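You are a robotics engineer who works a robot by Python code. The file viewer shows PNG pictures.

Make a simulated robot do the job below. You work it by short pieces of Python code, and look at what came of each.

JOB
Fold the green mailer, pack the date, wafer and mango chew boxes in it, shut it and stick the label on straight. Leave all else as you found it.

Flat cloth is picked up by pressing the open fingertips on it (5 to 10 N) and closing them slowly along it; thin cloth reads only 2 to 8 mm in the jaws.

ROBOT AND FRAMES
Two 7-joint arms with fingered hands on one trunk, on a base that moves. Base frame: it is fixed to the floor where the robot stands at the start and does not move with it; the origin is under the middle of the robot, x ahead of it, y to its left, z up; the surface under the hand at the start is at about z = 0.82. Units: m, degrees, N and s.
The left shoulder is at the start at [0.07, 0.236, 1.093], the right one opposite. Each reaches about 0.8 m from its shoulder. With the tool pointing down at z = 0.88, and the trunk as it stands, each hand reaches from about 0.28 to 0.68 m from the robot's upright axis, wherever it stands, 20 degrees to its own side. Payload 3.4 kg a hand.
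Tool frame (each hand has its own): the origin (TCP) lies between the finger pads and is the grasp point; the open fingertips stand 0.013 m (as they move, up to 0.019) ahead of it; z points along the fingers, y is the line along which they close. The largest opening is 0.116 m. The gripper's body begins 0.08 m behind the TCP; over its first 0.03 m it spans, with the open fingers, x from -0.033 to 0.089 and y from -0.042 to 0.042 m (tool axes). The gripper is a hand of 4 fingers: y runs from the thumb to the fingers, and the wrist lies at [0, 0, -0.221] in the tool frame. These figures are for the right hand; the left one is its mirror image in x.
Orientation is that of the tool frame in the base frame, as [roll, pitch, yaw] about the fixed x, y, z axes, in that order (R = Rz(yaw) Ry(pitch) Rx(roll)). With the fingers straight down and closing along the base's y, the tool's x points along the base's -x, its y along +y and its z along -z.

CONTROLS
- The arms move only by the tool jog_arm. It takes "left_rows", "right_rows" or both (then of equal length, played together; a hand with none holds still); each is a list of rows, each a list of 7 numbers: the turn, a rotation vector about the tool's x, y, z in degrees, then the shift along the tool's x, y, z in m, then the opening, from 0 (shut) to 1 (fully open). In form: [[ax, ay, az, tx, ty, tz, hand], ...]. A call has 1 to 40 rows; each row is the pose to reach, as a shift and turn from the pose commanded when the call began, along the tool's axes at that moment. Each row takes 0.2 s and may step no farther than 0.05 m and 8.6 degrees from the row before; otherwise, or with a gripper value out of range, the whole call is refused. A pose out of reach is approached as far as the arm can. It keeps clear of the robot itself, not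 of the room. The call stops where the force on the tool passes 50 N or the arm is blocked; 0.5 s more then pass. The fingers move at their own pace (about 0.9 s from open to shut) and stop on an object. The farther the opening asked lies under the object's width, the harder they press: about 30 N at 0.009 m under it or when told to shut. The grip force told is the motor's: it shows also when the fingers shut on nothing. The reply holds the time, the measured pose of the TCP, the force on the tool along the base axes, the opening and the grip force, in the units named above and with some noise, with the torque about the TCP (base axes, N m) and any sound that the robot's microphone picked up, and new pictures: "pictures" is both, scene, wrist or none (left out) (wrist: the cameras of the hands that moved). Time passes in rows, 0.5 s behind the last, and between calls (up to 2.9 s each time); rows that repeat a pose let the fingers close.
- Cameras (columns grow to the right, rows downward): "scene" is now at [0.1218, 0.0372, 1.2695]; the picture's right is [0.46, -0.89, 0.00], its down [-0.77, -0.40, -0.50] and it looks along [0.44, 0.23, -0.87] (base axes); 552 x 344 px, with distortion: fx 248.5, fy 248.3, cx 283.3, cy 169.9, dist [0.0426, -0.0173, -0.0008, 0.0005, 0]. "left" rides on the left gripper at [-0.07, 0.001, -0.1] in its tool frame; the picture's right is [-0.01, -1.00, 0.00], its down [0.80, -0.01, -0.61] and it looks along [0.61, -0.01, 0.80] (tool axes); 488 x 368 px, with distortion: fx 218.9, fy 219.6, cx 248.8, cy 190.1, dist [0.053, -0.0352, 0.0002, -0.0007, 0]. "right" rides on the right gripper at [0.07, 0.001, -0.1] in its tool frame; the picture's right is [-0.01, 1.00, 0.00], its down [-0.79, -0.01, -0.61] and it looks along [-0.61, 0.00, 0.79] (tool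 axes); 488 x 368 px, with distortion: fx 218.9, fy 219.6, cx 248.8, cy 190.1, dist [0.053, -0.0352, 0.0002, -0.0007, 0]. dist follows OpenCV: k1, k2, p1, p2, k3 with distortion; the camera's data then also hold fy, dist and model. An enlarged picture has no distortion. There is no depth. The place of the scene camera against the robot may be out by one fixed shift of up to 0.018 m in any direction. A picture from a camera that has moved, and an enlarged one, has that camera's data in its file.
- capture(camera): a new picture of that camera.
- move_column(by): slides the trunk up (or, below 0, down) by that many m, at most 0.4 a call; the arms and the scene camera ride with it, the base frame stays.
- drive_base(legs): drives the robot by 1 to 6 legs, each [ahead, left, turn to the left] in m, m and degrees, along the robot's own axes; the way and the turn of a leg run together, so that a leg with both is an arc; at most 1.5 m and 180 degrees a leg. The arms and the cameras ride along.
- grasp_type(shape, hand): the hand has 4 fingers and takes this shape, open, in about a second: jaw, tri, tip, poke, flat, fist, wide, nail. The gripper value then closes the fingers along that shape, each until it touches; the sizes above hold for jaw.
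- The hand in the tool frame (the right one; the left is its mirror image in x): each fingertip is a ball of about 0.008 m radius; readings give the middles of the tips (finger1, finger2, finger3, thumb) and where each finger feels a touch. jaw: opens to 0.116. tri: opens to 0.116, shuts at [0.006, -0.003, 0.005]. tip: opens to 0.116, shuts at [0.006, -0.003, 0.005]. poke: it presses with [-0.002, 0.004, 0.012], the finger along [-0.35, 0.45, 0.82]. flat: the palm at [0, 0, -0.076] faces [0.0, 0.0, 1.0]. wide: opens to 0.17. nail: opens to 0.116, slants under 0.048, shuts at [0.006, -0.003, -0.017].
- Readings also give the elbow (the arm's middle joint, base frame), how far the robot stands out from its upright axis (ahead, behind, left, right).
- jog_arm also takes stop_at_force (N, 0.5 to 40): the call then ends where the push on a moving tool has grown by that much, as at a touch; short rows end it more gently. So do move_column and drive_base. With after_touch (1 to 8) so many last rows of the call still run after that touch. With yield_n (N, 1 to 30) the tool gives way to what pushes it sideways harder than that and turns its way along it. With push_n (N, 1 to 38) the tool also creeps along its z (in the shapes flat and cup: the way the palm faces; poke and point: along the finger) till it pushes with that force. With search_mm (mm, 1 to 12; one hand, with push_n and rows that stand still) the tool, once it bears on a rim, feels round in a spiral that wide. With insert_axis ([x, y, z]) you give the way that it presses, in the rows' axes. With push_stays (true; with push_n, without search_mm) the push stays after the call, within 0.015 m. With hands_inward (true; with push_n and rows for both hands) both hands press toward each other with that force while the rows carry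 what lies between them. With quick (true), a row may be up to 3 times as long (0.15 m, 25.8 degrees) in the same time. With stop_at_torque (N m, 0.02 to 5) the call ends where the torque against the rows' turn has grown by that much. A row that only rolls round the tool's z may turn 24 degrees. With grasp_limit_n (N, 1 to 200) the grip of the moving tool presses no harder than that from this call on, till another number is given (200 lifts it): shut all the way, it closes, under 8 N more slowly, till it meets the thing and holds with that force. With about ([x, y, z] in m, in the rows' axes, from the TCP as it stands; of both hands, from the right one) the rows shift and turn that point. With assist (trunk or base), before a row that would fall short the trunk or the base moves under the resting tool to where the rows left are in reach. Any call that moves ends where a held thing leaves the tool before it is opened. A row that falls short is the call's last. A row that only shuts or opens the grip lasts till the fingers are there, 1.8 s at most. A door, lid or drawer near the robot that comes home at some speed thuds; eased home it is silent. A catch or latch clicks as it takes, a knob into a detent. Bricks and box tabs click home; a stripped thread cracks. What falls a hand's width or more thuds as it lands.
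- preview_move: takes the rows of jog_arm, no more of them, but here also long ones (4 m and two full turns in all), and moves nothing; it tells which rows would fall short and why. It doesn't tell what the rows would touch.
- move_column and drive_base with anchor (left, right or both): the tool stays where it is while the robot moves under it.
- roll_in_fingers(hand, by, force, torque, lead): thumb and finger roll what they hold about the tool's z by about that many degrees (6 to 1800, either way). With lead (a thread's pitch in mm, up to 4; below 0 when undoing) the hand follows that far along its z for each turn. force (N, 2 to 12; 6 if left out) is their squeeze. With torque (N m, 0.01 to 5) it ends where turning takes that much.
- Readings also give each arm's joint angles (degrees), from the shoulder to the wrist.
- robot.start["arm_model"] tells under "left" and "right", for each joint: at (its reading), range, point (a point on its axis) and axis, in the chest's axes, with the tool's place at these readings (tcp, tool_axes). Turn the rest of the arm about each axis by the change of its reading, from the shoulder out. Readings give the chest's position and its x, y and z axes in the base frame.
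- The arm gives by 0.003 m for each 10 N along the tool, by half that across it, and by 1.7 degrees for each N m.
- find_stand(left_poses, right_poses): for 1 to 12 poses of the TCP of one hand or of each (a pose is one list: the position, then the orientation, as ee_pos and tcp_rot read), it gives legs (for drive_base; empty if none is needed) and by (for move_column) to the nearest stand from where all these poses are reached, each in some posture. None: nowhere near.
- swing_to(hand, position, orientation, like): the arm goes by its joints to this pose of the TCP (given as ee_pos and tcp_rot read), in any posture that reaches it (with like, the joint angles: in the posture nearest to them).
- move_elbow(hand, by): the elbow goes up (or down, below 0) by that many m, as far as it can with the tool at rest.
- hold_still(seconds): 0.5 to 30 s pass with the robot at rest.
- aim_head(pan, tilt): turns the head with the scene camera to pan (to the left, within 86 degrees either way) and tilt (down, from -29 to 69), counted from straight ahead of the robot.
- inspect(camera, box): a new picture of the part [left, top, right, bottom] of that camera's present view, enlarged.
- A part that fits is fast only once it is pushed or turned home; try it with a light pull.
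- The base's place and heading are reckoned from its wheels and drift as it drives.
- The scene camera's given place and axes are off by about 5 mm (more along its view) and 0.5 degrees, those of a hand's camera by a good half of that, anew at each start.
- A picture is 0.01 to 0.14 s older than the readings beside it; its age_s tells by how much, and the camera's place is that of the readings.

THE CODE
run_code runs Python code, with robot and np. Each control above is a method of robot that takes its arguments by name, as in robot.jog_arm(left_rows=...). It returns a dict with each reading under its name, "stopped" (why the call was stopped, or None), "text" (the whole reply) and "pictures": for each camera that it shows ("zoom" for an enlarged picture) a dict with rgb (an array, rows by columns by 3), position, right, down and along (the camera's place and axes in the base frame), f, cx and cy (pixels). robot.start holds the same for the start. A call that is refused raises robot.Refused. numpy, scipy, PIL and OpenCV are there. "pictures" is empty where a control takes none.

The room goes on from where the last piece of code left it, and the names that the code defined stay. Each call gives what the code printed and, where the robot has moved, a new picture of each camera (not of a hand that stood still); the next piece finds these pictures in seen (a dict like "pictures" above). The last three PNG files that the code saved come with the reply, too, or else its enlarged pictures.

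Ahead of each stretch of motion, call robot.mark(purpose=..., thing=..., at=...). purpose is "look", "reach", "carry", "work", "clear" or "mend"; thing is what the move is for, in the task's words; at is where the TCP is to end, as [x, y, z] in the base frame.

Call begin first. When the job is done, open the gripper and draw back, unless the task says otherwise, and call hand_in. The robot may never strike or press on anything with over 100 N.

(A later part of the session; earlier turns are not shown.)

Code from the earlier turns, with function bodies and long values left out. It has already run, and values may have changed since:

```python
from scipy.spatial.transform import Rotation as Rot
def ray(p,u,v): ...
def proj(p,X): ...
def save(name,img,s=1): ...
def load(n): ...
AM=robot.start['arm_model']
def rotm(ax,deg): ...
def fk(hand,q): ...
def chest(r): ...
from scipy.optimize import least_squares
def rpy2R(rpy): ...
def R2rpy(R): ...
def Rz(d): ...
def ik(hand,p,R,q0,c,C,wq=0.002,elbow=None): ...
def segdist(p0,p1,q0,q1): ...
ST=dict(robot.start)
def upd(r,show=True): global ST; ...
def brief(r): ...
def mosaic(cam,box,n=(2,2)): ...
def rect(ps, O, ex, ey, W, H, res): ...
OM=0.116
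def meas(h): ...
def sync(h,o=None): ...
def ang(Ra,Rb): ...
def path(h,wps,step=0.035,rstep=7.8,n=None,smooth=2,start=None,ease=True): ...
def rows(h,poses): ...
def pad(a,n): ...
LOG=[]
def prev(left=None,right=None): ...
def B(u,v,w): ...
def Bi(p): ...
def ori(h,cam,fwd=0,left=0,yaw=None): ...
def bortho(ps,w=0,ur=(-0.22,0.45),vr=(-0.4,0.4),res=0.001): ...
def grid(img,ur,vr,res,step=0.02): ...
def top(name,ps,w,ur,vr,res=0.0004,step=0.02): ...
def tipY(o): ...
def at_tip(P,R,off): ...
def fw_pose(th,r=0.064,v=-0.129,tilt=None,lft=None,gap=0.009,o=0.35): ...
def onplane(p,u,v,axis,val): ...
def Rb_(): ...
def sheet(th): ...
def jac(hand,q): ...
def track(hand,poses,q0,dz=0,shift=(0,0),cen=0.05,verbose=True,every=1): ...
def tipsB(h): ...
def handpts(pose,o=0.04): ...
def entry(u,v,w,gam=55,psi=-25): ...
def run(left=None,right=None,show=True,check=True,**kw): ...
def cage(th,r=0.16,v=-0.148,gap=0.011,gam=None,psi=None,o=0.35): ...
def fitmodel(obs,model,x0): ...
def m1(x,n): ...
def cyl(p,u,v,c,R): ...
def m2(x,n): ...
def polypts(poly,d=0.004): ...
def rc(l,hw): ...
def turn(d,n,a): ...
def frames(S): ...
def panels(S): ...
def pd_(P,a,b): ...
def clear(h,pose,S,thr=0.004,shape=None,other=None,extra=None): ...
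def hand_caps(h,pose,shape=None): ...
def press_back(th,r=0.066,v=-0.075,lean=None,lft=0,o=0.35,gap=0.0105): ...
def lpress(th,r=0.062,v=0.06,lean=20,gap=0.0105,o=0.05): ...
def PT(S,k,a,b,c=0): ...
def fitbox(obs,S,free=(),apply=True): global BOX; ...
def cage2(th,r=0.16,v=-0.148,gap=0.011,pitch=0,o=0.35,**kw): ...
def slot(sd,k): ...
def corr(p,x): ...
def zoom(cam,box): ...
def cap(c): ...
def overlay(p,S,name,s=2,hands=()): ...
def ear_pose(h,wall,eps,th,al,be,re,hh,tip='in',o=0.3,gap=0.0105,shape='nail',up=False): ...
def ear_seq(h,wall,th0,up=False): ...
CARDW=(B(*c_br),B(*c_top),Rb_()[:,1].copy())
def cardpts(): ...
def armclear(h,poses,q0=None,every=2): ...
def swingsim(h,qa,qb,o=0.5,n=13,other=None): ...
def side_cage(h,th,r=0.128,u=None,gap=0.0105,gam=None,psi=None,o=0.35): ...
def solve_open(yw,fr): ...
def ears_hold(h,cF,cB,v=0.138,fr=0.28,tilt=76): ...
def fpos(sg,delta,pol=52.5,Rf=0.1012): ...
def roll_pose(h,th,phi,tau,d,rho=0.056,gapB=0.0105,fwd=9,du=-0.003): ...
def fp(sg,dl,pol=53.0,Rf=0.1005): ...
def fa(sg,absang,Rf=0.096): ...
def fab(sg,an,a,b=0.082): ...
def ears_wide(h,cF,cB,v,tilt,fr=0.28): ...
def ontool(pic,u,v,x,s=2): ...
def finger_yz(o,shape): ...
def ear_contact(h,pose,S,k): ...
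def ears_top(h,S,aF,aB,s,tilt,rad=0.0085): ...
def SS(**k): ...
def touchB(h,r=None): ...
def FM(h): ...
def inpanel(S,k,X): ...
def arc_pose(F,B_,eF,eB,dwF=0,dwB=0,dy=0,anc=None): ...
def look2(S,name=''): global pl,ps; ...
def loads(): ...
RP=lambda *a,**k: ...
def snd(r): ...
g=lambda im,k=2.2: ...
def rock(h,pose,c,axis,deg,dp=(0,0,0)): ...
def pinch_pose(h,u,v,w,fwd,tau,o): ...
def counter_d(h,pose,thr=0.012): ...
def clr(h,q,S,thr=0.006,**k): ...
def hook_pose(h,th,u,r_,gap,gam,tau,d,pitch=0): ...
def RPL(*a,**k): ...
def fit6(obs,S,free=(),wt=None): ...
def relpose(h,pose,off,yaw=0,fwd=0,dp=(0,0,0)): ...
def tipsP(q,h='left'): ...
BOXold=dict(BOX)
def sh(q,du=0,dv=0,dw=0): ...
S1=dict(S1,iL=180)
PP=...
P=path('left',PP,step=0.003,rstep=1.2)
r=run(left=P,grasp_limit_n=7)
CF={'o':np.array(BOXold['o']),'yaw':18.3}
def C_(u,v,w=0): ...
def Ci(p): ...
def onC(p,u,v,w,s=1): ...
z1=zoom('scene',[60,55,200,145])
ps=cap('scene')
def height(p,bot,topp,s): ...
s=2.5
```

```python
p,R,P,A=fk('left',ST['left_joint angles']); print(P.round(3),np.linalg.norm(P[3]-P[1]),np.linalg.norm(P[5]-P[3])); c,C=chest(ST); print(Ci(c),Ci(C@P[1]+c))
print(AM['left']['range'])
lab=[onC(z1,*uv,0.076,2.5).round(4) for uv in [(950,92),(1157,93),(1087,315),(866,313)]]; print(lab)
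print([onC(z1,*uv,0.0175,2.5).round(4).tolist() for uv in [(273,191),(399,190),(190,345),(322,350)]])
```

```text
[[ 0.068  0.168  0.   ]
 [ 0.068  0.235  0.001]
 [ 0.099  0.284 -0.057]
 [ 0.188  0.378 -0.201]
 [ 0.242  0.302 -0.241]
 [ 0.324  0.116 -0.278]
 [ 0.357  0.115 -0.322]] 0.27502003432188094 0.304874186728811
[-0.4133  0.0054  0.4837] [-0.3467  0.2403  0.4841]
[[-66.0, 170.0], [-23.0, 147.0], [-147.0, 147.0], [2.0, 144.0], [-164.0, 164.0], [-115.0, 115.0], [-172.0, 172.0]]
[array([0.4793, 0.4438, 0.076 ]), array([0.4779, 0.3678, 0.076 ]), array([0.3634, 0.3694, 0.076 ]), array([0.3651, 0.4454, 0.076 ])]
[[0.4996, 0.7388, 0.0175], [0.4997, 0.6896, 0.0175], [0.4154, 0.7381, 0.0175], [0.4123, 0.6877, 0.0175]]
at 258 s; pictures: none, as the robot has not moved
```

```python
from scipy.spatial import cKDTree
a_,b_,e_=CARDW; CARDP=np.array([a_+(b_-a_)*s+e_*t for s in np.linspace(0,1,40) for t in np.arange(0,0.415,0.008)]); CT=cKDTree(CARDP)
def segd(T,a,b,n=14): return T.query(a+(b-a)*np.linspace(0,1,n)[:,None])[0].min()
def stand(u,v,psi,w): return (C_(u,v,w),Rz(CF['yaw']+psi))
def swivel(S,E,W):
    n=(W-S)/np.linalg.norm(W-S); d=np.array([0,0,-1.]); d-=n*(n@d); d/=np.linalg.norm(d); e=(E-S)-n*(n@(E-S))
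    return np.degrees(np.arctan2(np.cross(d,e)@n,d@e))
def ik_sw(h,pose,st,sw,q0):
    c,C=st; pl_=C.T@(pose[0]-c); Rl=C.T@pose[1]; lim=np.array(AM[h]['range'])
    def f(q):
        p,R,P,A=fk(h,q); return np.r_[(p-pl_)*1000,Rot.from_matrix(Rl@R.T).as_rotvec()*250,((swivel(P[1],P[3],P[5])-sw+180)%360-180)*0.1]
    r=least_squares(f,np.clip(q0,lim[:,0]+4,lim[:,1]-4),bounds=(lim[:,0]+3,lim[:,1]-3),max_nfev=40); return r.x,np.linalg.norm(r.fun[:6])
def arm_d(h,q,st,T=None):
    c,C=st; p,R,P,A=fk(h,q); P=P@C.T+c; p=C@p+c; R=C@R; T=T or CT
    d=[segd(T,P[1],P[3])-0.06,segd(T,P[3],P[5])-0.05,segd(T,P[5],P[5],1)-0.06]
    d.append(min(segd(T,B(*a),B(*b),4)-r_ for n,a,b,r_ in hand_caps(h,(p,R,0.6),'jaw')))
    return np.array(d),Ci(P[3])
def oriC(h,cam,fwd=0,left=0): return ori(h,cam,fwd,left,yaw=CF['yaw'])
p,R,P,A=fk('left',ST['left_joint angles']); print('swivel now',swivel(P[1],P[3],P[5]))
TG={'dates':(C_(0.338,0.463,0.013),[87,-93]),'wafer':(C_(0.442,0.714,0.013),[180,0]),'mango':(C_(0.262,0.597,0.012),[108,-72]),'box':(B(0,0.03,0.03),[80,-100,170])}
for stv in [(-0.31,0.42,-45,0.48),(-0.31,0.36,-30,0.48),(-0.31,0.45,-55,0.48)]:
    st=stand(*stv); S=st[0]+st[1]@np.array([0.068,0.235,0]); print(stv,'shoulder',Ci(S).round(3))
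    for k,(pt,cams) in TG.items():
        for cam in cams:
            R0=oriC('left',cam); sgn=np.sign(R0[:,0]@(pt-S)); R=R0@rotm([0,1,0],12*sgn)
            out=[]
            for sw in (70,100,130):
                q,e=ik_sw('left',(pt,R),st,sw,[60,60,-90,50,40,-60,-20]); d,E=arm_d('left',q,st); out.append(f'sw{sw}: e{e:.0f} d{d.min()*1000:.0f} q{q.round().astype(int).tolist()}')
            print('  ',k,cam,round(np.linalg.norm(pt-0.221*R[:,2]-S),3),' | '.join(out))
```

```text
swivel now 58.89412235205646
(-0.31, 0.42, -45, 0.48) shoulder [-0.096  0.538  0.48 ]
   dates 87 0.504 sw70: e0 d11 q[14, 63, -32, 71, 80, -61, -148] | sw100: e0 d35 q[28, 70, -56, 71, 92, -53, -147] | sw130: e0 d72 q[80, 69, -129, 71, 122, -37, -154]
   dates -93 0.504 sw70: e0 d-16 q[7, 55, -13, 71, 68, -69, 30] | sw100: e0 d35 q[28, 70, -56, 71, 92, -53, 33] | sw130: e0 d72 q[80, 69, -129, 71, 121, -38, 27]
   wafer 180 0.579 sw70: e0 d29 q[31, 57, -18, 13, 70, -55, -105] | sw100: e0 d31 q[34, 60, -51, 13, 100, -52, -105] | sw130: e0 d32 q[41, 61, -87, 13, 131, -49, -107]
   wafer 0 0.579 sw70: e0 d29 q[30, 57, -17, 13, 70, -55, 75] | sw100: e0 d31 q[34, 60, -51, 13, 100, -52, 76] | sw130: e0 d33 q[41, 62, -87, 13, 131, -49, 74]
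   mango 108 0.438 sw70: e0 d5 q[96, 100, -144, 93, 96, -33, -130] | sw100: e0 d5 q[96, 100, -144, 93, 96, -33, -130] | sw130: e0 d9 q[79, 97, -130, 93, 101, -29, -132]
   mango -72 0.438 sw70: e0 d-42 q[-37, 42, 30, 93, 61, -69, 40] | sw100: e0 d-20 q[-54, 63, 24, 93, 79, -50, 49] | sw130: e0 d-8 q[-63, 71, 25, 93, 86, -42, 50]
   box 80 0.537 sw70: e0 d74 q[58, 3, -84, 56, 61, -63, -91] | sw100: e0 d111 q[72, 1, -111, 56, 86, -51, -86] | sw130: e0 d166 q[84, -7, -137, 56, 115, -38, -89]
   box -100 0.537 sw70: e0 d74 q[58, 3, -84, 56, 61, -63, 89] | sw100: e0 d111 q[72, 1, -111, 56, 86, -51, 94] | sw130: e0 d166 q[84, -7, -137, 56, 115, -38, 91]
   box 170 0.56 sw70: e0 d135 q[59, -10, -87, 41, 51, -74, 4] | sw100: e0 d157 q[70, -12, -113, 41, 77, -65, 9] | sw130: e0 d190 q[80, -19, -138, 41, 106, -55, 8]
(-0.31, 0.36, -30, 0.48) shoulder [-0.134  0.53   0.48 ]
   dates 87 0.537 sw70: e0 d4 q[45, 51, -62, 56, 85, -62, -157] | sw100: e0 d31 q[63, 53, -97, 56, 106, -52, -158] | sw130: e0 d52 q[78, 49, -128, 56, 130, -43, -164]
   dates -93 0.537 sw70: e0 d-15 q[36, 47, -42, 56, 72, -69, 21] | sw100: e0 d22 q[56, 53, -84, 56, 98, -56, 23] | sw130: e0 d46 q[74, 51, -118, 56, 121, -46, 19]
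   wafer 180 0.614 sw70: e29 d18 q[49, 48, -52, 12, 82, -51, -104] | sw100: e29 d18 q[51, 49, -63, 11, 92, -50, -105] | sw130: e29 d18 q[55, 49, -91, 11, 118, -47, -105]
   wafer 0 0.614 sw70: e29 d18 q[48, 47, -39, 12, 71, -52, 75] | sw100: e29 d18 q[51, 49, -63, 11, 92, -50, 75] | sw130: e29 d18 q[52, 49, -72, 11, 100, -49, 75]
   mango 108 0.47 sw70: e1 d-30 q[-11, 69, -14, 83, 80, -55, -139] | sw100: e0 d-19 q[2, 77, -35, 83, 89, -48, -138] | sw130: e0 d2 q[87, 78, -137, 83, 112, -32, -142]
   mango -72 0.47 sw70: e0 d-40 q[-13, 53, 5, 83, 65, -69, 36] | sw100: e0 d-23 q[-6, 73, -24, 83, 85, -51, 42] | sw130: e0 d-8 q[41, 81, -83, 83, 100, -40, 41]
   box 80 0.541 sw70: e0 d94 q[58, -7, -90, 54, 63, -63, -96] | sw100: e0 d123 q[72, -10, -114, 54, 88, -51, -92] | sw130: e0 d174 q[84, -18, -138, 54, 118, -38, -96]
   box -100 0.541 sw70: e0 d94 q[58, -7, -90, 54, 63, -63, 84] | sw100: e0 d123 q[72, -10, -114, 54, 88, -51, 88] | sw130: e0 d174 q[84, -18, -138, 54, 118, -38, 84]
   box 170 0.559 sw70: e0 d149 q[58, -19, -93, 42, 50, -73, 0] | sw100: e1 d157 q[65, -20, -107, 43, 66, -68, 3] | sw130: e1 d158 q[66, -20, -110, 44, 69, -67, 4]
(-0.31, 0.45, -55, 0.48) shoulder [-0.078  0.529  0.48 ]
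   dates 87 0.489 sw70: e0 d27 q[-15, 68, -7, 76, 84, -56, -145] | sw100: e0 d46 q[-10, 75, -20, 76, 93, -50, -145] | sw130: e0 d80 q[76, 82, -125, 76, 118, -35, -150]
   dates -93 0.489 sw70: e0 d-17 q[-15, 53, 10, 76, 67, -69, 31] | sw100: e0 d39 q[-13, 72, -14, 76, 89, -52, 36] | sw130: e0 d70 q[32, 83, -75, 76, 108, -40, 33]
   wafer 180 0.568 sw70: e1 d22 q[-13, 63, 11, 34, 78, -55, -94] | sw100: e0 d34 q[-14, 67, -3, 35, 92, -50, -93] | sw130: e0 d56 q[-2, 76, -43, 35, 124, -42, -97]
   wafer 0 0.568 sw70: e0 d15 q[-11, 60, 19, 35, -111, 57, -95] | sw100: e0 d35 q[-14, 68, -5, 35, -86, 50, -93] | sw130: e0 d56 q[-2, 76, -43, 35, -56, 42, -97]
   mango 108 0.427 sw70: e0 d-42 q[130, 144, -140, 97, 64, -66, -138] | sw100: e0 d-20 q[114, 129, -144, 97, 77, -50, -132] | sw130: e0 d11 q[84, 111, -136, 97, 98, -29, -130]
   mango -72 0.427 sw70: e0 d-19 q[114, 129, -144, 97, 78, -49, 49] | sw100: e0 d-3 q[101, 119, -143, 97, 87, -39, 51] | sw130: e0 d14 q[78, 109, -133, 97, 101, -26, 49]
   box 80 0.525 sw70: e0 d59 q[56, 13, -80, 61, 59, -64, -86] | sw100: e0 d106 q[72, 12, -109, 61, 83, -50, -80] | sw130: e0 d167 q[86, 4, -136, 61, 111, -36, -83]
   box -100 0.525 sw70: e0 d59 q[56, 13, -80, 61, 59, -64, 94] | sw100: e0 d106 q[72, 12, -109, 61, 83, -50, 100] | sw130: e0 d167 q[86, 4, -136, 61, 111, -36, 97]
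   box 170 0.55 sw70: e0 d117 q[59, 0, -83, 48, 50, -76, 8] | sw100: e0 d146 q[71, -1, -110, 49, 76, -65, 14] | sw130: e0 d187 q[82, -8, -137, 48, 103, -54, 14]
at 258 s; pictures: none, as the robot has not moved
```

```python
zs=zoom('scene',[225,215,345,335]); save('b1.png',g(zs['rgb']),1.6)
def ext(psi,R=0.11,a=0.207,b=0.22):
    c,s=abs(np.cos(np.radians(psi))),abs(np.sin(np.radians(psi))); return (a-R)*c+(b-R)*s+R
def best(st_,pt,cams,tilts,ws,sws=(60,85)):
    out=[]
    for w in ws:
        st=stand(*st_,w); S=st[0]+st[1]@np.array([0.068,0.235,0])
        for cam in cams:
            R0=oriC('left',cam); sgn=np.sign(R0[:,0]@(pt-S))
            for t in tilts:
                R=R0@rotm([0,1,0],t*sgn); L=np.linalg.norm(pt-0.221*R[:,2]-S)
                if L>0.572: continue
                res=[]
                for sw in sws:
                    q,e=ik_sw('left',(pt,R),st,sw,[10,55,-30,50,70,-60,-60]); d,E=arm_d('left',q,st); res.append((d.min() if e<1 else -1,q))
                out.append((min(x[0] for x in res),w,cam,t,round(L,3),res[0][1].round().astype(int).tolist(),[round(x[0]*1000) for x in res]))
    return sorted(out,key=lambda x:-x[0])[:2]
for psi,v in ((-60,0.46),(-75,0.50),(-90,0.55)):
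    st_=(-0.065-ext(psi),v,psi); print(np.round(st_,3))
    for k,cams,tl in (('dates',[87,-93],(-12,0,12)),('wafer',[180],(0,12)),('mango',[108,-72],(-12,0,12)),('box',[80,170],(0,12))):
        for o_ in best(st_,TG[k][0],cams,tl,(0.48,0.55,0.61)): print('   ',k,o_[1:])
```

```text
[ -0.319   0.46  -60.   ]
    dates (0.61, 87, 0, np.float64(0.566), [11, 40, -4, 36, 49, -58, -158], [39, 53])
    dates (0.61, -93, 0, np.float64(0.566), [10, 40, -4, 36, 49, -58, 22], [39, 53])
    mango (0.48, 108, -12, np.float64(0.439), [98, 105, -144, 93, 79, -55, -107], [33, 33])
    mango (0.48, 108, 12, np.float64(0.432), [88, 117, -139, 95, -81, 30, 46], [8, 10])
    box (0.55, 80, 12, np.float64(0.552), [47, 10, -69, 47, 52, -57, -95], [111, 130])
    box (0.48, 80, 0, np.float64(0.553), [55, 7, -68, 46, 54, -78, -93], [109, 124])
[ -0.306   0.5   -75.   ]
    dates (0.48, 87, -12, np.float64(0.476), [94, 95, -144, 81, 91, -51, -120], [92, 92])
    dates (0.61, 87, 0, np.float64(0.55), [-15, 41, 18, 48, 53, -58, -153], [41, 55])
    wafer (0.48, 180, 12, np.float64(0.566), [-37, 45, 66, 36, 57, -61, -101], [5, 23])
    mango (0.55, 108, -12, np.float64(0.47), [60, 91, -144, 83, 112, -20, -111], [63, 63])
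    mango (0.55, -72, -12, np.float64(0.47), [60, 91, -144, 83, 112, -20, 69], [63, 63])
    box (0.61, 80, 12, np.float64(0.566), [40, 15, -60, 36, 52, -48, -97], [157, 172])
    box (0.55, 80, 0, np.float64(0.562), [48, 15, -61, 39, 52, -68, -94], [145, 162])
[ -0.285   0.55  -90.   ]
    dates (0.61, 87, 12, np.float64(0.546), [-23, 34, 33, 51, 38, -66, -143], [37, 57])
    dates (0.61, -93, 12, np.float64(0.546), [-21, 33, 36, 51, 34, -67, 35], [33, 57])
    wafer (0.48, 180, 12, np.float64(0.562), [-47, 32, 82, 40, 56, -62, -101], [1, 23])
    mango (0.55, 108, 0, np.float64(0.459), [-63, 88, -46, 87, 82, 19, -65], [55, 55])
    mango (0.55, 108, -12, np.float64(0.466), [-63, 83, -49, 84, 91, 34, -77], [42, 42])
    box (0.61, 80, 12, np.float64(0.554), [32, 27, -47, 45, 48, -50, -91], [137, 161])
    box (0.55, 80, 0, np.float64(0.55), [40, 28, -49, 48, 51, -70, -89], [126, 152])
at 258 s; pictures: b1.png
```

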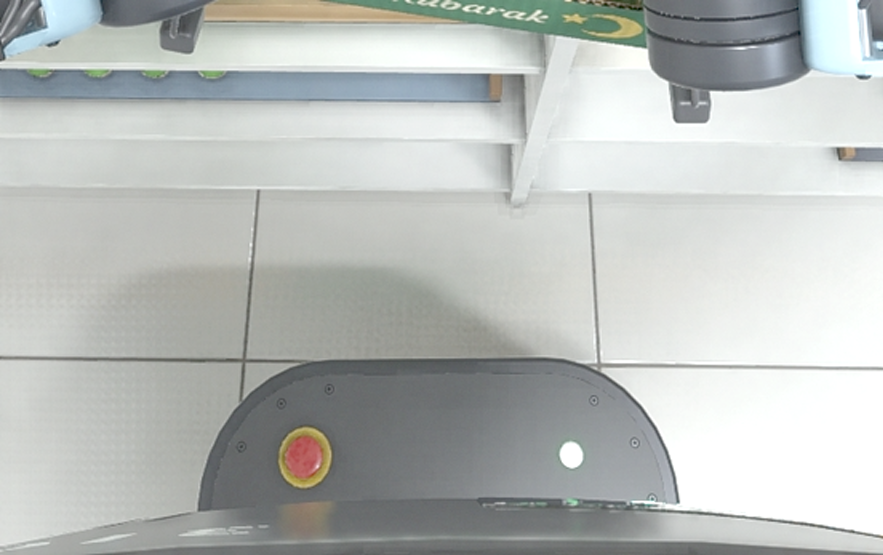

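```python
for w in (-0.62,-0.55): print(w,[onC(zs,*uv,w,1.6).round(3)[:2].tolist() for uv in [(440,359),(330,360),(250,393),(200,500),(678,500),(630,393)]])
print('divider foot',onC(zs,518,205,-0.82,1.6).round(3),'top',onC(zs,563,40,-0.2,1.6).round(3),onC(zs,563,40,-0.1,1.6).round(3),'plinth',onC(zs,300,192,-0.82,1.6).round(3))
print([l for l in robot.start['text'].split('\n') if 'stands' in l or 'joint angles' in l])
for h in ('left','right'):
    out=[]
    for x in LOG:
        q=x[h+'_joint angles']; P=fk(h,q)[2]; s=round(swivel(P[1],P[3],P[5]))
        if not out or abs(out[-1][1]-s)>3: out.append((round(x['clock']),s,[round(t) for t in q[:4]]))
    print(h,out)
```

```text
-0.62 [[-0.203, 0.005], [-0.203, 0.113], [-0.232, 0.191], [-0.32, 0.231], [-0.324, -0.217], [-0.234, -0.18]]
-0.55 [[-0.207, 0.005], [-0.207, 0.108], [-0.234, 0.181], [-0.318, 0.219], [-0.321, -0.205], [-0.237, -0.17]]
divider foot [-0.023 -0.092 -0.82 ] top [-0.012 -0.089 -0.2  ] [-0.044 -0.078 -0.1  ] plinth [-0.006  0.173 -0.82 ]
['left_joint angles: [18.1, 79.2, 5.0, 131.1, 97.7, -114.3, 134.1]', 'right_joint angles: [83.0, 15.6, -63.8, 99.4, -93.1, 115.0, 171.6]', 'stands out: [0.451, 0.263, 0.578, 0.349]']
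left [(14, 68, [54, 28, -76, 95]), (21, 62, [51, 15, -78, 84]), (44, 76, [60, 36, -99, 123]), (49, 68, [59, 19, -95, 122]), (63, 72, [68, -1, -86, 81]), (76, 82, [64, 48, -83, 110]), (98, 77, [73, -16, -85, 24]), (104, 82, [61, 54, -87, 123]), (138, 86, [65, 61, -81, 113]), (144, 79, [54, 44, -70, 70]), (148, 71, [66, 13, -80, 77]), (153, 98, [29, 80, -68, 124]), (156, 77, [68, 24, -92, 114]), (190, 73, [58, 15, -91, 84]), (209, 67, [19, 38, -46, 66]), (237, 83, [-34, 28, 0, 77]), (241, 74, [6, 62, -30, 111]), (244, 63, [28, 46, -40, 86]), (250, 58, [39, 30, -66, 97])]
right [(14, -76, [59, 52, -103, 142]), (28, -107, [86, 23, -138, 130]), (44, -103, [64, 43, -94, 44]), (54, -113, [67, 20, -107, 12]), (69, -90, [53, 59, -73, 75]), (82, -98, [44, 81, -67, 102]), (88, -91, [53, 67, -70, 83]), (111, -97, [59, 64, -83, 79]), (113, -101, [62, 69, -89, 88]), (116, -91, [68, 71, -94, 132]), (117, -86, [74, 38, -92, 104]), (124, -113, [71, 96, -112, 120]), (128, -95, [87, 43, -116, 139]), (132, -99, [86, 81, -107, 119]), (173, -104, [42, 76, -105, 130]), (180, -85, [50, 57, -113, 129]), (182, -78, [60, 43, -117, 132]), (184, -86, [49, 58, -112, 128]), (188, -111, [55, 93, -90, 112]), (214, -95, [39, 74, -70, 110]), (220, -81, [53, 56, -81, 117]), (222, -77, [54, 40, -88, 108])]
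at 258 s; pictures: none, as the robot has not moved
```

```python
qL1=pinch_pose('left',-0.017,0.1255,0.017,34,-4,0.035/0.17); qR1=(meas('right')[0]+[0,0,0.003],meas('right')[1],0.036/OM)
qL2=pinch_pose('left',-0.030,0.124,0.105,24,0,0.05/0.17); qR2=(meas('right')[0]+Rb_()@np.array([-0.015,0,0.092]),ori('right',180,fwd=24,yaw=CF['yaw']),0.05/OM)
qL3=(C_(-0.035,0.13,0.175),oriC('left',180,fwd=15),0.08/0.17); qR3=(C_(-0.06,-0.15,0.16),oriC('right',180,fwd=20),0.06/OM)
Pl=path('left',[qL1],n=3,ease=False); Pr=path('right',[qR1],n=3,ease=False)
Pl+=path('left',[qL2,qL3],start=qL1,n=7); Pr+=path('right',[qR2,qR3],start=qR1,n=7)
for q,q2 in zip(Pl[2:],Pr[2:]): print(clear('left',q,S1,thr=0.004),'|',clear('right',q2,S1,thr=0.004))
robot.mark(purpose='clear',thing='green mailer',at=[float(x) for x in qL3[0]])
r=run(left=Pl,right=Pr); snd(r)
ps=zoom('scene',[190,60,400,240]); overlay(ps,S1,'a_scene.png')
P=fk('left',ST['left_joint angles'])[2]; print('swivel',swivel(P[1],P[3],P[5]),Ci(ST['left_elbow']))
```

```text
palm/iL:0.1 palm/sL:0.1 palm/oL:0.6 palm/eFL:2.1 f1tip/base:2.6 | palm/iR:-2.5 palm/sR:-2.5 palm/oR:-1.9 palm/eFR:-0.5 f1tip/base:0.1 f1tip/table:2.9
 | 
 | 
 | 
 | 
 | 
 | 
 | 
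t=261.4 stopped=None
 left: p=[0.2477, 0.1206, 0.995] rpy=[179.8, -15.3, 18.2] F=[0.6, 0.3, 0.3] M=[-0.02, -0.01, 0.01] open=0.0808 grip=0.2 q=[38.4, 42.9, -60.2, 132.6, 41.6, -101.1, -18.9] elb=[0.0073, 0.3346, 1.1399]
 right: p=[0.3128, -0.1529, 0.9788] rpy=[-179.7, 20.2, -161.7] F=[-0.4, 0.0, 0.0] M=[0.01, -0.01, -0.06] open=0.0595 grip=0.0 q=[60.8, 58.2, -90.3, 141.5, 40.3, -85.0, -4.0] elb=[0.2819, -0.4773, 1.2214]
 left joints allow a turn about the tool's z of: [170.0, -220.0]
 right joints allow a turn about the tool's z of: [250.0, -200.0]
  err left [-3.8 -1.6  0. ] 0.4
  err right [-2.8 -1.4 -1.2] 0.4
SOUND: []
swivel 58.39976927013191 [-0.2001  0.4083  0.3199]
at 261 s; pictures: scene, right, left, a_scene.png
```

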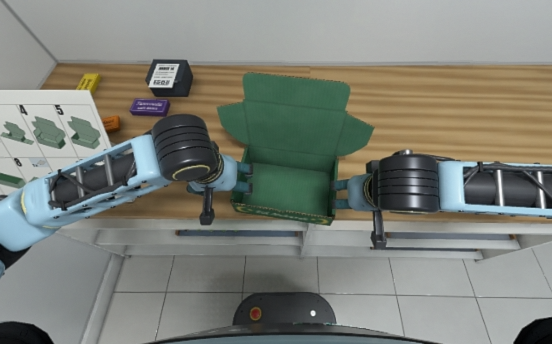

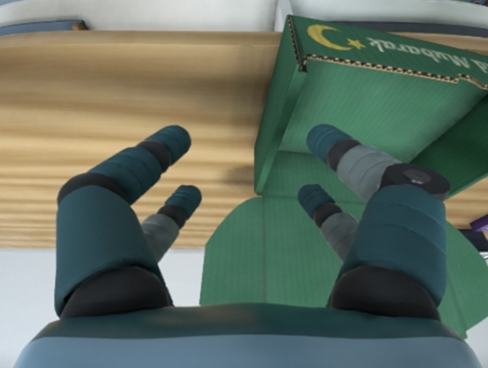

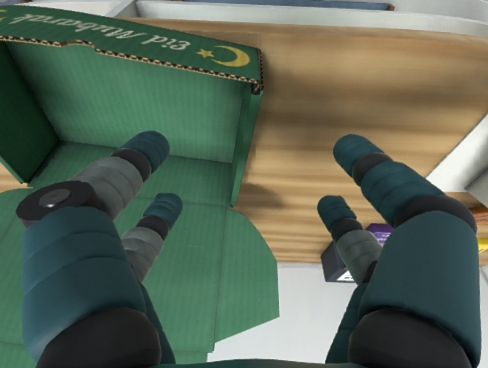

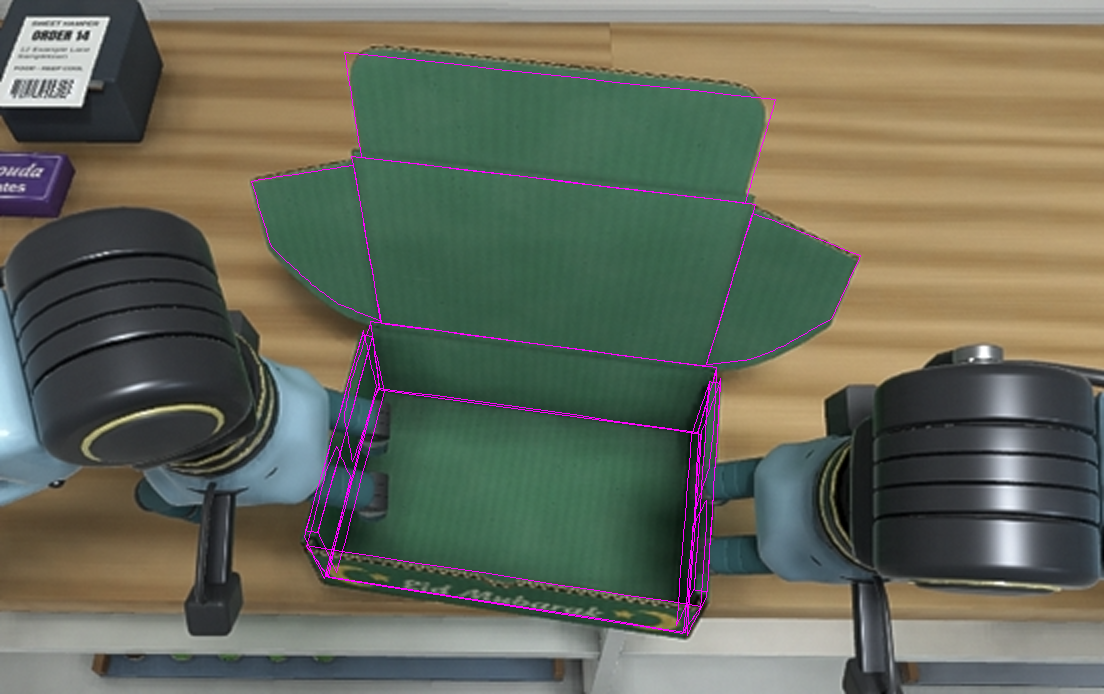

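```python
def leg_for(u,v,psi):
    x,y,hd=ST['robot x, y, heading']; tgt=C_(u,v)[:2]; th=np.radians(CF['yaw']+psi-hd)
    d=Rz(-hd-np.degrees(th)/2)[:2,:2]@(tgt-np.array([x,y])); k=1 if abs(th)<1e-6 else th/(2*np.sin(th/2))
    return [float(d[0]*k),float(d[1]*k),float(np.degrees(th))]
def drive_sim(leg,dz=0,n=8):
    x,y,hd=ST['robot x, y, heading']; c,C=chest(ST)
    for s in np.linspace(0,1,n):
        th=np.radians(leg[2]*s); k=1 if abs(th)<1e-6 else 2*np.sin(th/2)/th
        d=Rz(hd+np.degrees(th)/2)[:2,:2]@np.array(leg[:2])*s*k; st=(np.array([x+d[0],y+d[1],c[2]+dz]),Rz(hd+leg[2]*s))
        dl,El=arm_d('left',ST['left_joint angles'],st); tl=Ci(st[0]+st[1]@fk('left',ST['left_joint angles'])[0]); tr=Ci(st[0]+st[1]@fk('right',ST['right_joint angles'])[0]); a=Ci(st[0]); psi=hd+leg[2]*s-CF['yaw']
        print(round(s,2),'axis',a[:2].round(3),'front',round(a[0]+ext(psi,0.125,0.207,0.225),3),'card',round(dl.min(),3),'elbow',El.round(2),'L',tl.round(2),'R',tr.round(2))
STA=(-0.312,0.50,-70); leg=leg_for(*STA); print(leg); drive_sim(leg,0.055)
st=stand(*STA,0.54); S=st[0]+st[1]@np.array([0.068,0.235,0]); print(Ci(S))
for k,pt,cam,t in (('dates',TG['dates'][0],87,0),('wafer',C_(0.425,0.714,0.013),180,12),('mango',TG['mango'][0],108,0),('mango',TG['mango'][0],108,-12),('box',B(0,0.045,0.017),80,10)):
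    R0=oriC('left',cam); R=R0@rotm([0,1,0],t*np.sign(R0[:,0]@(pt-S))); out=[]
    for sw in (60,80,100,120):
        q,e=ik_sw('left',(pt,R),st,sw,[10,55,-30,50,70,-60,-90]); d,E=arm_d('left',q,st); out.append(f'sw{sw} e{e:.0f} d{d.min()*1000:.0f} {q.round().astype(int).tolist()}')
    print(k,t,round(np.linalg.norm(pt-0.221*R[:,2]-S),3),' | '.join(out))
```

```text
[-0.21380055429561595, 0.49612008975625393, -70.30000000000001]
0.0 axis [-0.413  0.003] front -0.206 card 0.282 elbow [-0.2   0.41  0.38] L [-0.04  0.13  0.23] R [-0.06 -0.15  0.22]
0.14 axis [-0.438  0.076] front -0.215 card 0.263 elbow [-0.16  0.44  0.38] L [-0.05  0.13  0.23] R [-0.12 -0.14  0.22]
0.29 axis [-0.449  0.153] front -0.213 card 0.223 elbow [-0.11  0.46  0.38] L [-0.06  0.14  0.23] R [-0.18 -0.11  0.22]
0.43 axis [-0.447  0.23 ] front -0.202 card 0.18 elbow [-0.06  0.47  0.38] L [-0.06  0.15  0.23] R [-0.22 -0.08  0.22]
0.57 axis [-0.432  0.305] front -0.18 card 0.136 elbow [-0.01  0.48  0.38] L [-0.07  0.16  0.23] R [-0.27 -0.04  0.22]
0.71 axis [-0.404  0.377] front -0.149 card 0.096 elbow [0.04 0.47 0.38] L [-0.07  0.17  0.23] R [-0.3   0.01  0.22]
0.86 axis [-0.363  0.442] front -0.111 card 0.067 elbow [0.09 0.46 0.38] L [-0.07  0.18  0.23] R [-0.33  0.06  0.22]
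1.0 axis [-0.312  0.5  ] front -0.065 card 0.053 elbow [0.14 0.44 0.38] L [-0.07  0.19  0.23] R [-0.34  0.12  0.22]
[-0.0679  0.5165  0.54  ]
dates 0 0.511 sw60 e0 d-0 [-18, 41, 24, 68, 47, -73, -147] | sw80 e0 d31 [-23, 52, 11, 68, 61, -64, -140] | sw100 e0 d60 [-24, 64, -4, 68, 76, -54, -136] | sw120 e0 d83 [-15, 75, -29, 68, 92, -44, -134]
wafer 12 0.579 sw60 e0 d46 [-17, 52, 46, 16, 60, -50, -109] | sw80 e0 d48 [-20, 54, 29, 16, 79, -48, -108] | sw100 e0 d51 [-22, 57, 10, 16, 99, -45, -107] | sw120 e0 d54 [-22, 60, -10, 16, 120, -43, -109]
mango 0 0.458 sw60 e1 d49 [67, 97, -144, 87, 113, -14, -121] | sw80 e0 d49 [67, 97, -144, 87, 113, -14, -121] | sw100 e0 d49 [67, 97, -144, 87, 113, -14, -121] | sw120 e0 d49 [67, 97, -144, 87, 113, -14, -121]
mango -12 0.466 sw60 e0 d59 [70, 92, -144, 85, 100, -29, -104] | sw80 e0 d59 [70, 92, -144, 85, 100, -29, -105] | sw100 e0 d59 [70, 91, -144, 85, 100, -29, -105] | sw120 e0 d59 [70, 91, -144, 85, 100, -29, -105]
box 10 0.543 sw60 e0 d86 [43, 19, -62, 52, 50, -60, -91] | sw80 e0 d103 [52, 22, -83, 52, 65, -53, -86] | sw100 e0 d133 [62, 22, -104, 52, 81, -45, -83] | sw120 e0 d168 [71, 18, -125, 52, 99, -37, -83]
at 261 s; pictures: none, as the robot has not moved
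```

```python
robot.mark(purpose='reach',thing='date box',at=[float(x) for x in C_(0.338,0.463,0.013)])
upd(robot.move_column(by=0.045),False); r=upd(robot.move_elbow(hand='left',by=0.10))
sync('left'); sync('right'); P=fk('left',ST['left_joint angles'])[2]; print('swivel',swivel(P[1],P[3],P[5]),Ci(ST['left_elbow']))
leg=leg_for(*STA); drive_sim(leg,0,4)
r=upd(robot.drive_base(legs=[leg])); print(r['stopped'],ST['robot x, y, heading'],Ci(ST['chest position']),ST['stands out']); sync('left'); sync('right')
r=upd(robot.aim_head(pan=52,tilt=55),False); ps=cap('scene'); save('b1.png',ps['rgb'],2)
```

```text
t=264.0 stopped=None
 left: p=[0.2492, 0.1228, 1.0395] rpy=[179.7, -15.4, 18.3] F=[-0.5, 0.5, -0.5] M=[-0.01, -0.01, 0.02] open=0.0808 grip=0.0 q=[74.0, 48.7, -95.0, 132.6, 55.1, -83.4, -3.3] elb=[0.0459, 0.3696, 1.289]
 right: p=[0.3135, -0.1511, 1.024] rpy=[-179.7, 20.2, -161.7] F=[0.3, 0.2, 0.2] M=[-0.01, 0.04, 0.0] open=0.0595 grip=0.1 q=[60.8, 58.2, -90.7, 141.4, 40.1, -84.8, -3.9] elb=[0.2785, -0.4792, 1.2672]
swivel 85.12708088655162 [-0.1525  0.4294  0.469 ]
0.0 axis [-0.413  0.003] front -0.206 card 0.28 elbow [-0.15  0.43  0.47] L [-0.04  0.13  0.22] R [-0.07 -0.15  0.21]
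0.33 axis [-0.45   0.178] front -0.211 card 0.225 elbow [-0.04  0.46  0.47] L [-0.06  0.14  0.22] R [-0.19 -0.1   0.21]
0.67 axis [-0.414  0.353] front -0.16 card 0.163 elbow [0.07 0.45 0.47] L [-0.07  0.17  0.22] R [-0.29 -0.01  0.21]
1.0 axis [-0.312  0.5  ] front -0.065 card 0.152 elbow [0.17 0.4  0.47] L [-0.07  0.19  0.22] R [-0.34  0.12  0.21]
t=267.8 stopped=None
 left: p=[0.1952, 0.1599, 1.0399] rpy=[179.8, -15.5, -51.2] F=[0.0, -0.5, 0.7] M=[0.02, 0.0, -0.01] open=0.0808 grip=0.0 q=[74.0, 48.6, -94.9, 132.5, 55.2, -83.4, -3.5] elb=[0.3555, 0.4355, 1.2919]
 right: p=[-0.0373, 0.0034, 1.0246] rpy=[-179.7, 20.2, 129.0] F=[0.6, 0.4, -0.3] M=[-0.01, -0.01, 0.0] open=0.0595 grip=0.0 q=[60.8, 58.2, -90.8, 141.4, 40.0, -84.8, -3.8] elb=[-0.3523, -0.0789, 1.2657]
 cut short: leg 1
None [-0.1387, 0.3768, -51.1] [-0.3249  0.4881  0.529 ] [0.407, 0.263, 0.486, 0.514]
at 269 s; pictures: scene, right, left, b1.png
```

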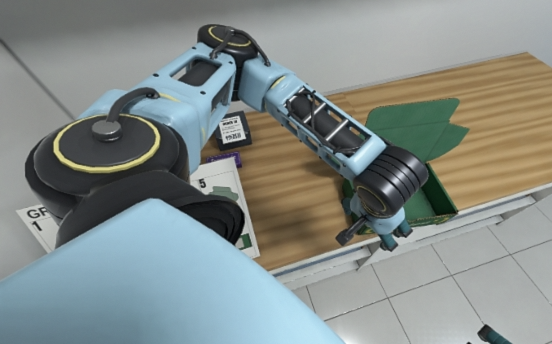

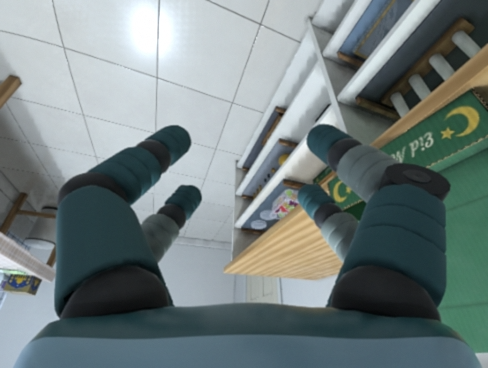

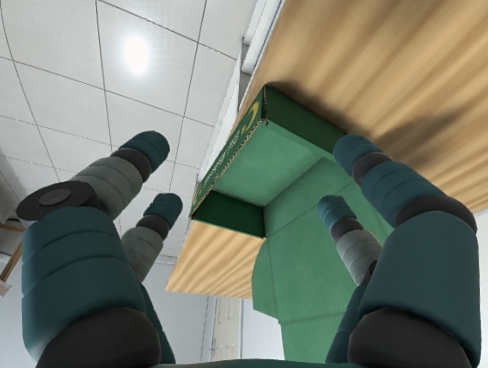

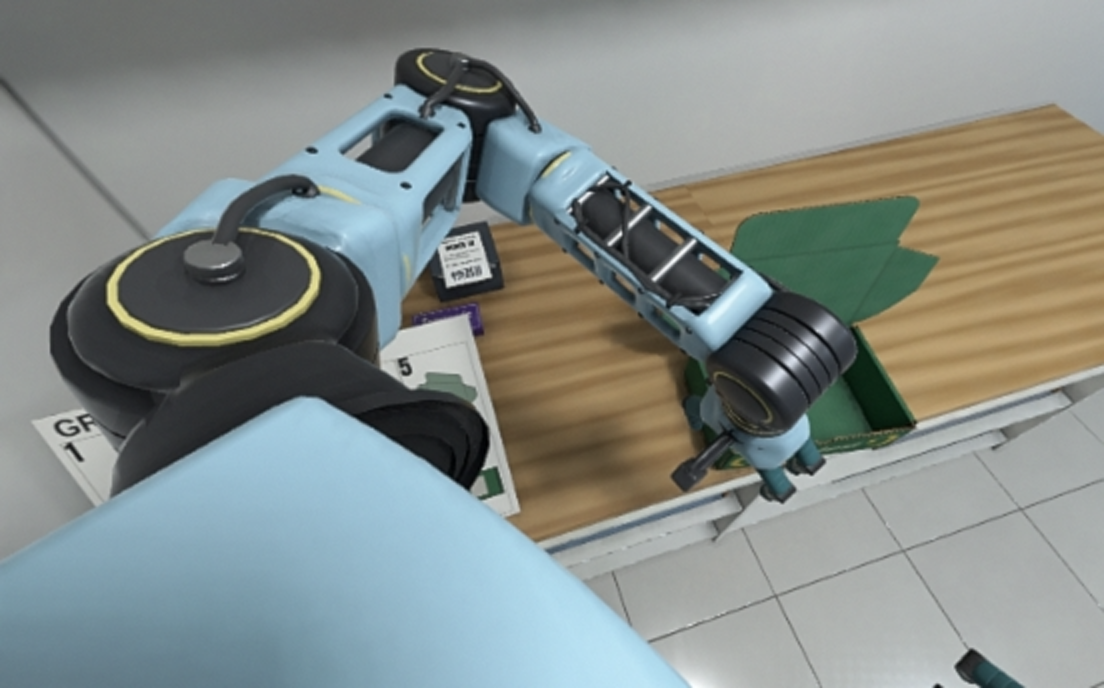

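```python
print({k:v for k,v in ST.items() if 'cut' in k or 'bump' in k})
z1=zoom('scene',[195,100,275,180]); save('b1.png',z1['rgb'],2); z2=zoom('scene',[340,90,480,250]); overlay(z2,S1,'b2.png')
pl=cap('left'); overlay(pl,S1,'b3.png')
for X in lab+[Ci(CARDW[1]),np.array([0.3546,0.4035,0.021])]: print(X,((proj(z1,C_(*X))[0]+0.5)*2).round())
```

```text
{'cut short': 'leg 1'}
[0.4793 0.4438 0.076 ] [397. 173.]
[0.4779 0.3678 0.076 ] [577. 135.]
[0.3634 0.3694 0.076 ] [634. 330.]
[0.3651 0.4454 0.076 ] [442. 373.]
[0.1502 0.4293 0.264 ] [498. 482.]
[0.3546 0.4035 0.021 ] [576. 455.]
at 269 s; pictures: b1.png, b2.png, b3.png
```

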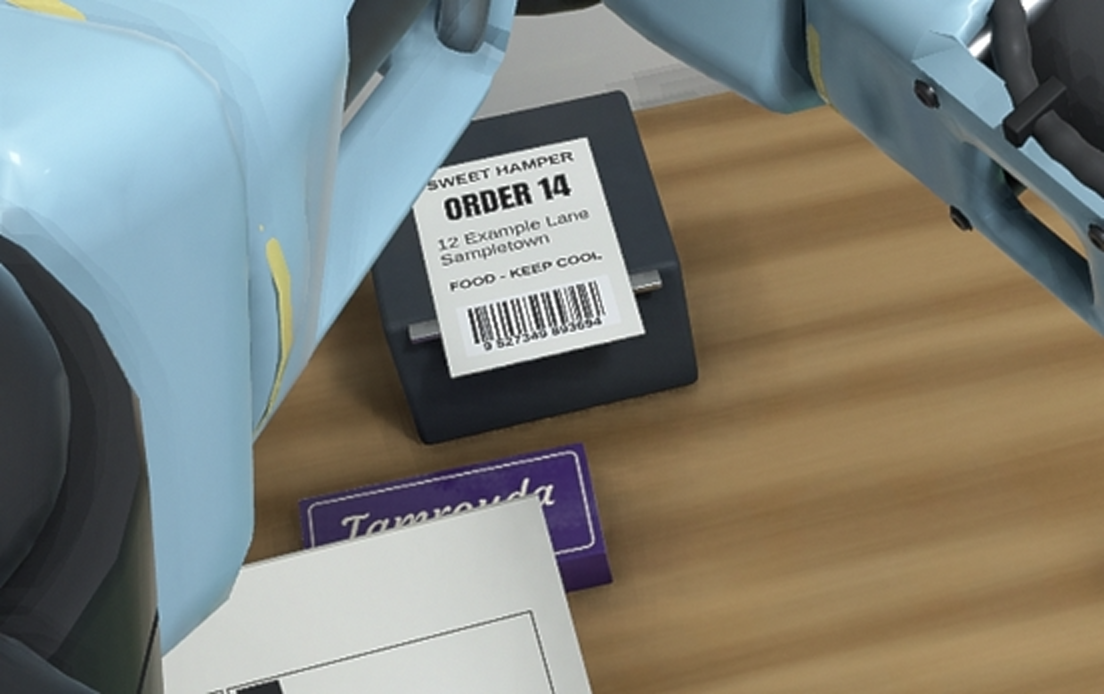

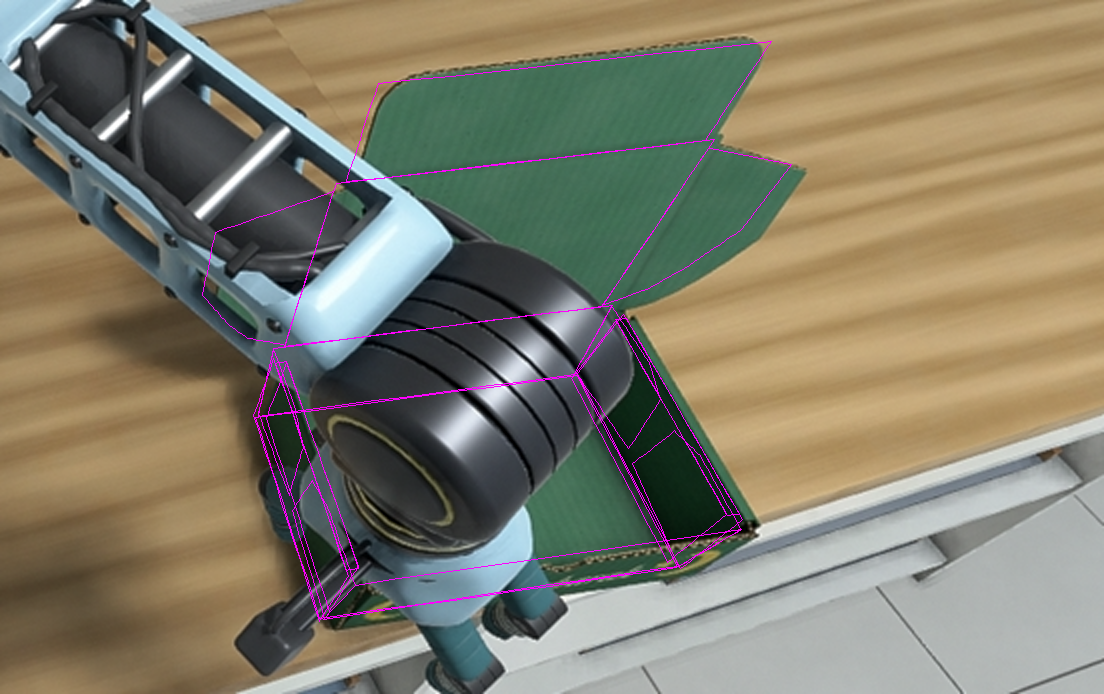

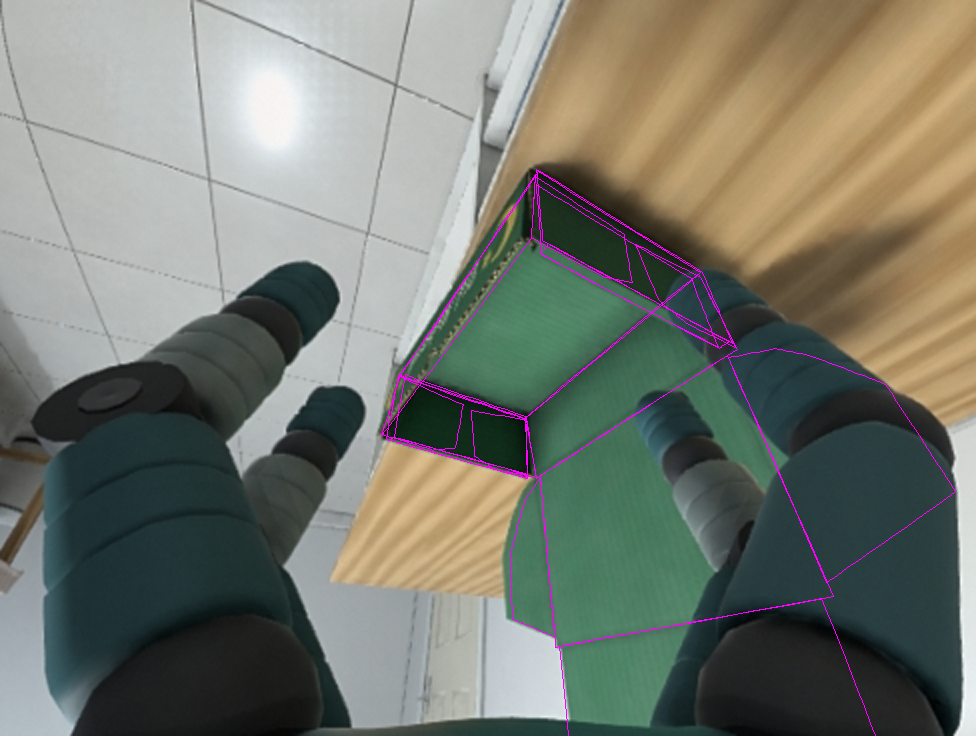

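```python
def nowst(): return chest(ST)
def boxtree(S):
    return cKDTree(np.array([B(*x) for k,P in panels(S).items() for x in P[::2]]))
def sim(h,poses,every=2,T2=None,cen=0.02):
    o=track(h,poses,ST[h+'_joint angles'],verbose=False,cen=cen); st=nowst()
    for i,(q,e1,e2,P) in enumerate(o):
        if i%every==0 or i==len(o)-1:
            d,E=arm_d(h,q,st); Pc=fk(h,q)[2]
            print(i,Ci(poses[i][0]).round(3),q.round().astype(int).tolist(),'e',round(e1*1000),'sw',round(swivel(Pc[1],Pc[3],Pc[5])),'card',(d*1000).round().astype(int).tolist(),('lid '+str((arm_d(h,q,st,T2)[0]*1000).round().astype(int).tolist())) if T2 is not None else '')
    return o
BT=boxtree(S1)
DATE=dict(c=np.array([0.3382,0.4590]),yaw=-3.0,L=0.115,W=0.0575,H=0.021)
def grasp_pose(ob,along,tilt,w,op,cam0=90,h='left'):
    """TCP `along` from the middle towards the camera side; the wrist leans to the camera side by tilt"""
    cam=cam0+ob['yaw']; R0=oriC(h,cam); R=R0@rotm([0,1,0],tilt*(1 if h=='left' else -1)); c=np.r_[ob['c'],0]+along*np.array([np.cos(np.radians(cam)),np.sin(np.radians(cam)),0])
    return (at_tip(C_(c[0],c[1],w),R,[0,0,0.005]),R,op/0.17)
gD=grasp_pose(DATE,0.034,10,0.0135,0.074); print(Ci(gD[0]),(Rz(18.3).T@gD[1][:,2]).round(2))
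hD=(gD[0]+Rz(18.3)@np.array([-0.012,0.012,0.125]),gD[1],gD[2])
P=path('left',[(C_(0.06,0.265,0.225),oriC('left',105,fwd=6),0.46),(C_(0.21,0.32,0.215),oriC('left',95,left=-5),0.45),(C_(0.31,0.45,0.19),gD[1],gD[2]),hD],step=0.04)
print(len(P),robot.preview_move(left_rows=rows('left',P))['text'][:120]); _=sim('left',P+[gD],T2=BT)
```

```text
[0.34   0.4938 0.0184] [-0.01 -0.17 -0.98]
16 every row is in reach
left fingertips at the last pose, as now bent (base frame): [[0.427, 0.597, 0.956], [0.437, 0.561,
0 [-0.062  0.192  0.22 ] [74, 52, -95, 133, 57, -83, -7] e 0 sw 86 card [154, 162, 284, 225] lid [304, 241, 242, 142]
2 [0.003 0.231 0.223] [75, 66, -94, 134, 65, -82, -23] e 0 sw 90 card [173, 167, 241, 170] lid [361, 219, 209, 110]
4 [0.068 0.268 0.224] [75, 79, -93, 133, 71, -82, -40] e 0 sw 93 card [187, 167, 203, 121] lid [411, 199, 189, 94]
6 [0.138 0.294 0.22 ] [72, 92, -90, 128, 75, -73, -63] e 0 sw 98 card [202, 155, 158, 67] lid [451, 207, 197, 105]
8 [0.208 0.319 0.215] [69, 100, -89, 117, 84, -66, -87] e 0 sw 102 card [213, 150, 143, 58] lid [462, 241, 231, 122]
10 [0.254 0.377 0.204] [65, 109, -91, 113, 91, -57, -107] e 0 sw 110 card [231, 142, 132, 46] lid [466, 288, 278, 191]
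12 [0.299 0.436 0.193] [64, 114, -96, 104, 101, -52, -129] e 0 sw 116 card [240, 160, 150, 83] lid [466, 347, 337, 264]
14 [0.324 0.493 0.154] [70, 114, -108, 94, 108, -47, -145] e 0 sw 122 card [229, 148, 146, 120] lid [466, 387, 377, 325]
16 [0.34  0.494 0.018] [13, 86, -78, 66, 146, -29, -172] e 0 sw 149 card [164, 95, 133, 133] lid [438, 363, 353, 341]
at 269 s; pictures: scene
```

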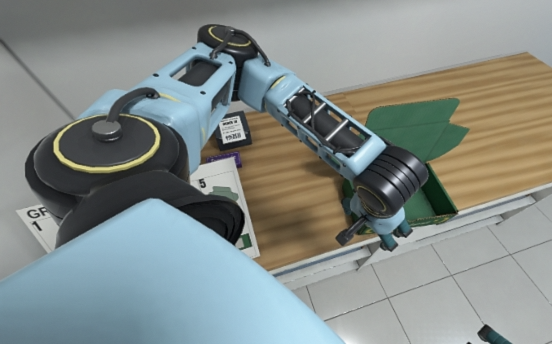

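```python
Pfull=P+path('left',[gD],start=P[-1],step=0.03); print(robot.preview_move(left_rows=rows('left',Pfull))['text'][:200])
def post(h='left'):
    Pc=fk(h,ST[h+'_joint angles'])[2]; d,E=arm_d(h,ST[h+'_joint angles'],nowst()); print('swivel',round(swivel(Pc[1],Pc[3],Pc[5])),'elbow',E.round(2),'card',(d*1000).round(),'chest',Ci(ST['chest position']).round(3))
robot.mark(purpose='reach',thing='date box',at=[float(x) for x in gD[0]])
r=run(left=P); post()
pl=cap('left'); save('b1.png',g(pl['rgb']),2)
```

```text
every row is in reach
left fingertips at the last pose, as now bent (base frame): [[0.442, 0.589, 0.83], [0.452, 0.553, 0.837], [0.544, 0.579, 0.837], [0.535, 0.615, 0.83]]
t=273.9 stopped=None
 left: p=[0.4769, 0.5935, 0.9637] rpy=[179.7, -9.9, -74.5] F=[0.6, -0.3, 0.0] M=[0.01, -0.01, -0.02] open=0.074 grip=0.0 q=[80.2, 116.3, -115.9, 92.1, 104.1, -49.4, -146.5] elb=[0.2275, 0.7075, 1.3551]
 right: p=[-0.0363, 0.0051, 1.0236] rpy=[-179.7, 20.2, 129.0] F=[-1.1, 0.1, -0.2] M=[-0.04, 0.01, 0.02] open=0.0595 grip=0.1 q=[60.6, 58.0, -90.9, 140.8, 39.8, -84.4, -4.0] elb=[-0.3505, -0.08, 1.2679]
 left joints allow a turn about the tool's z of: [20.0, -350.0]
  err left [-1.2  0.5  0.3] 0.3
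swivel 118 elbow [0.12 0.69 0.54] card [213. 141. 143. 125.] chest [-0.324  0.491  0.531]
at 274 s; pictures: scene, left, b1.png
```

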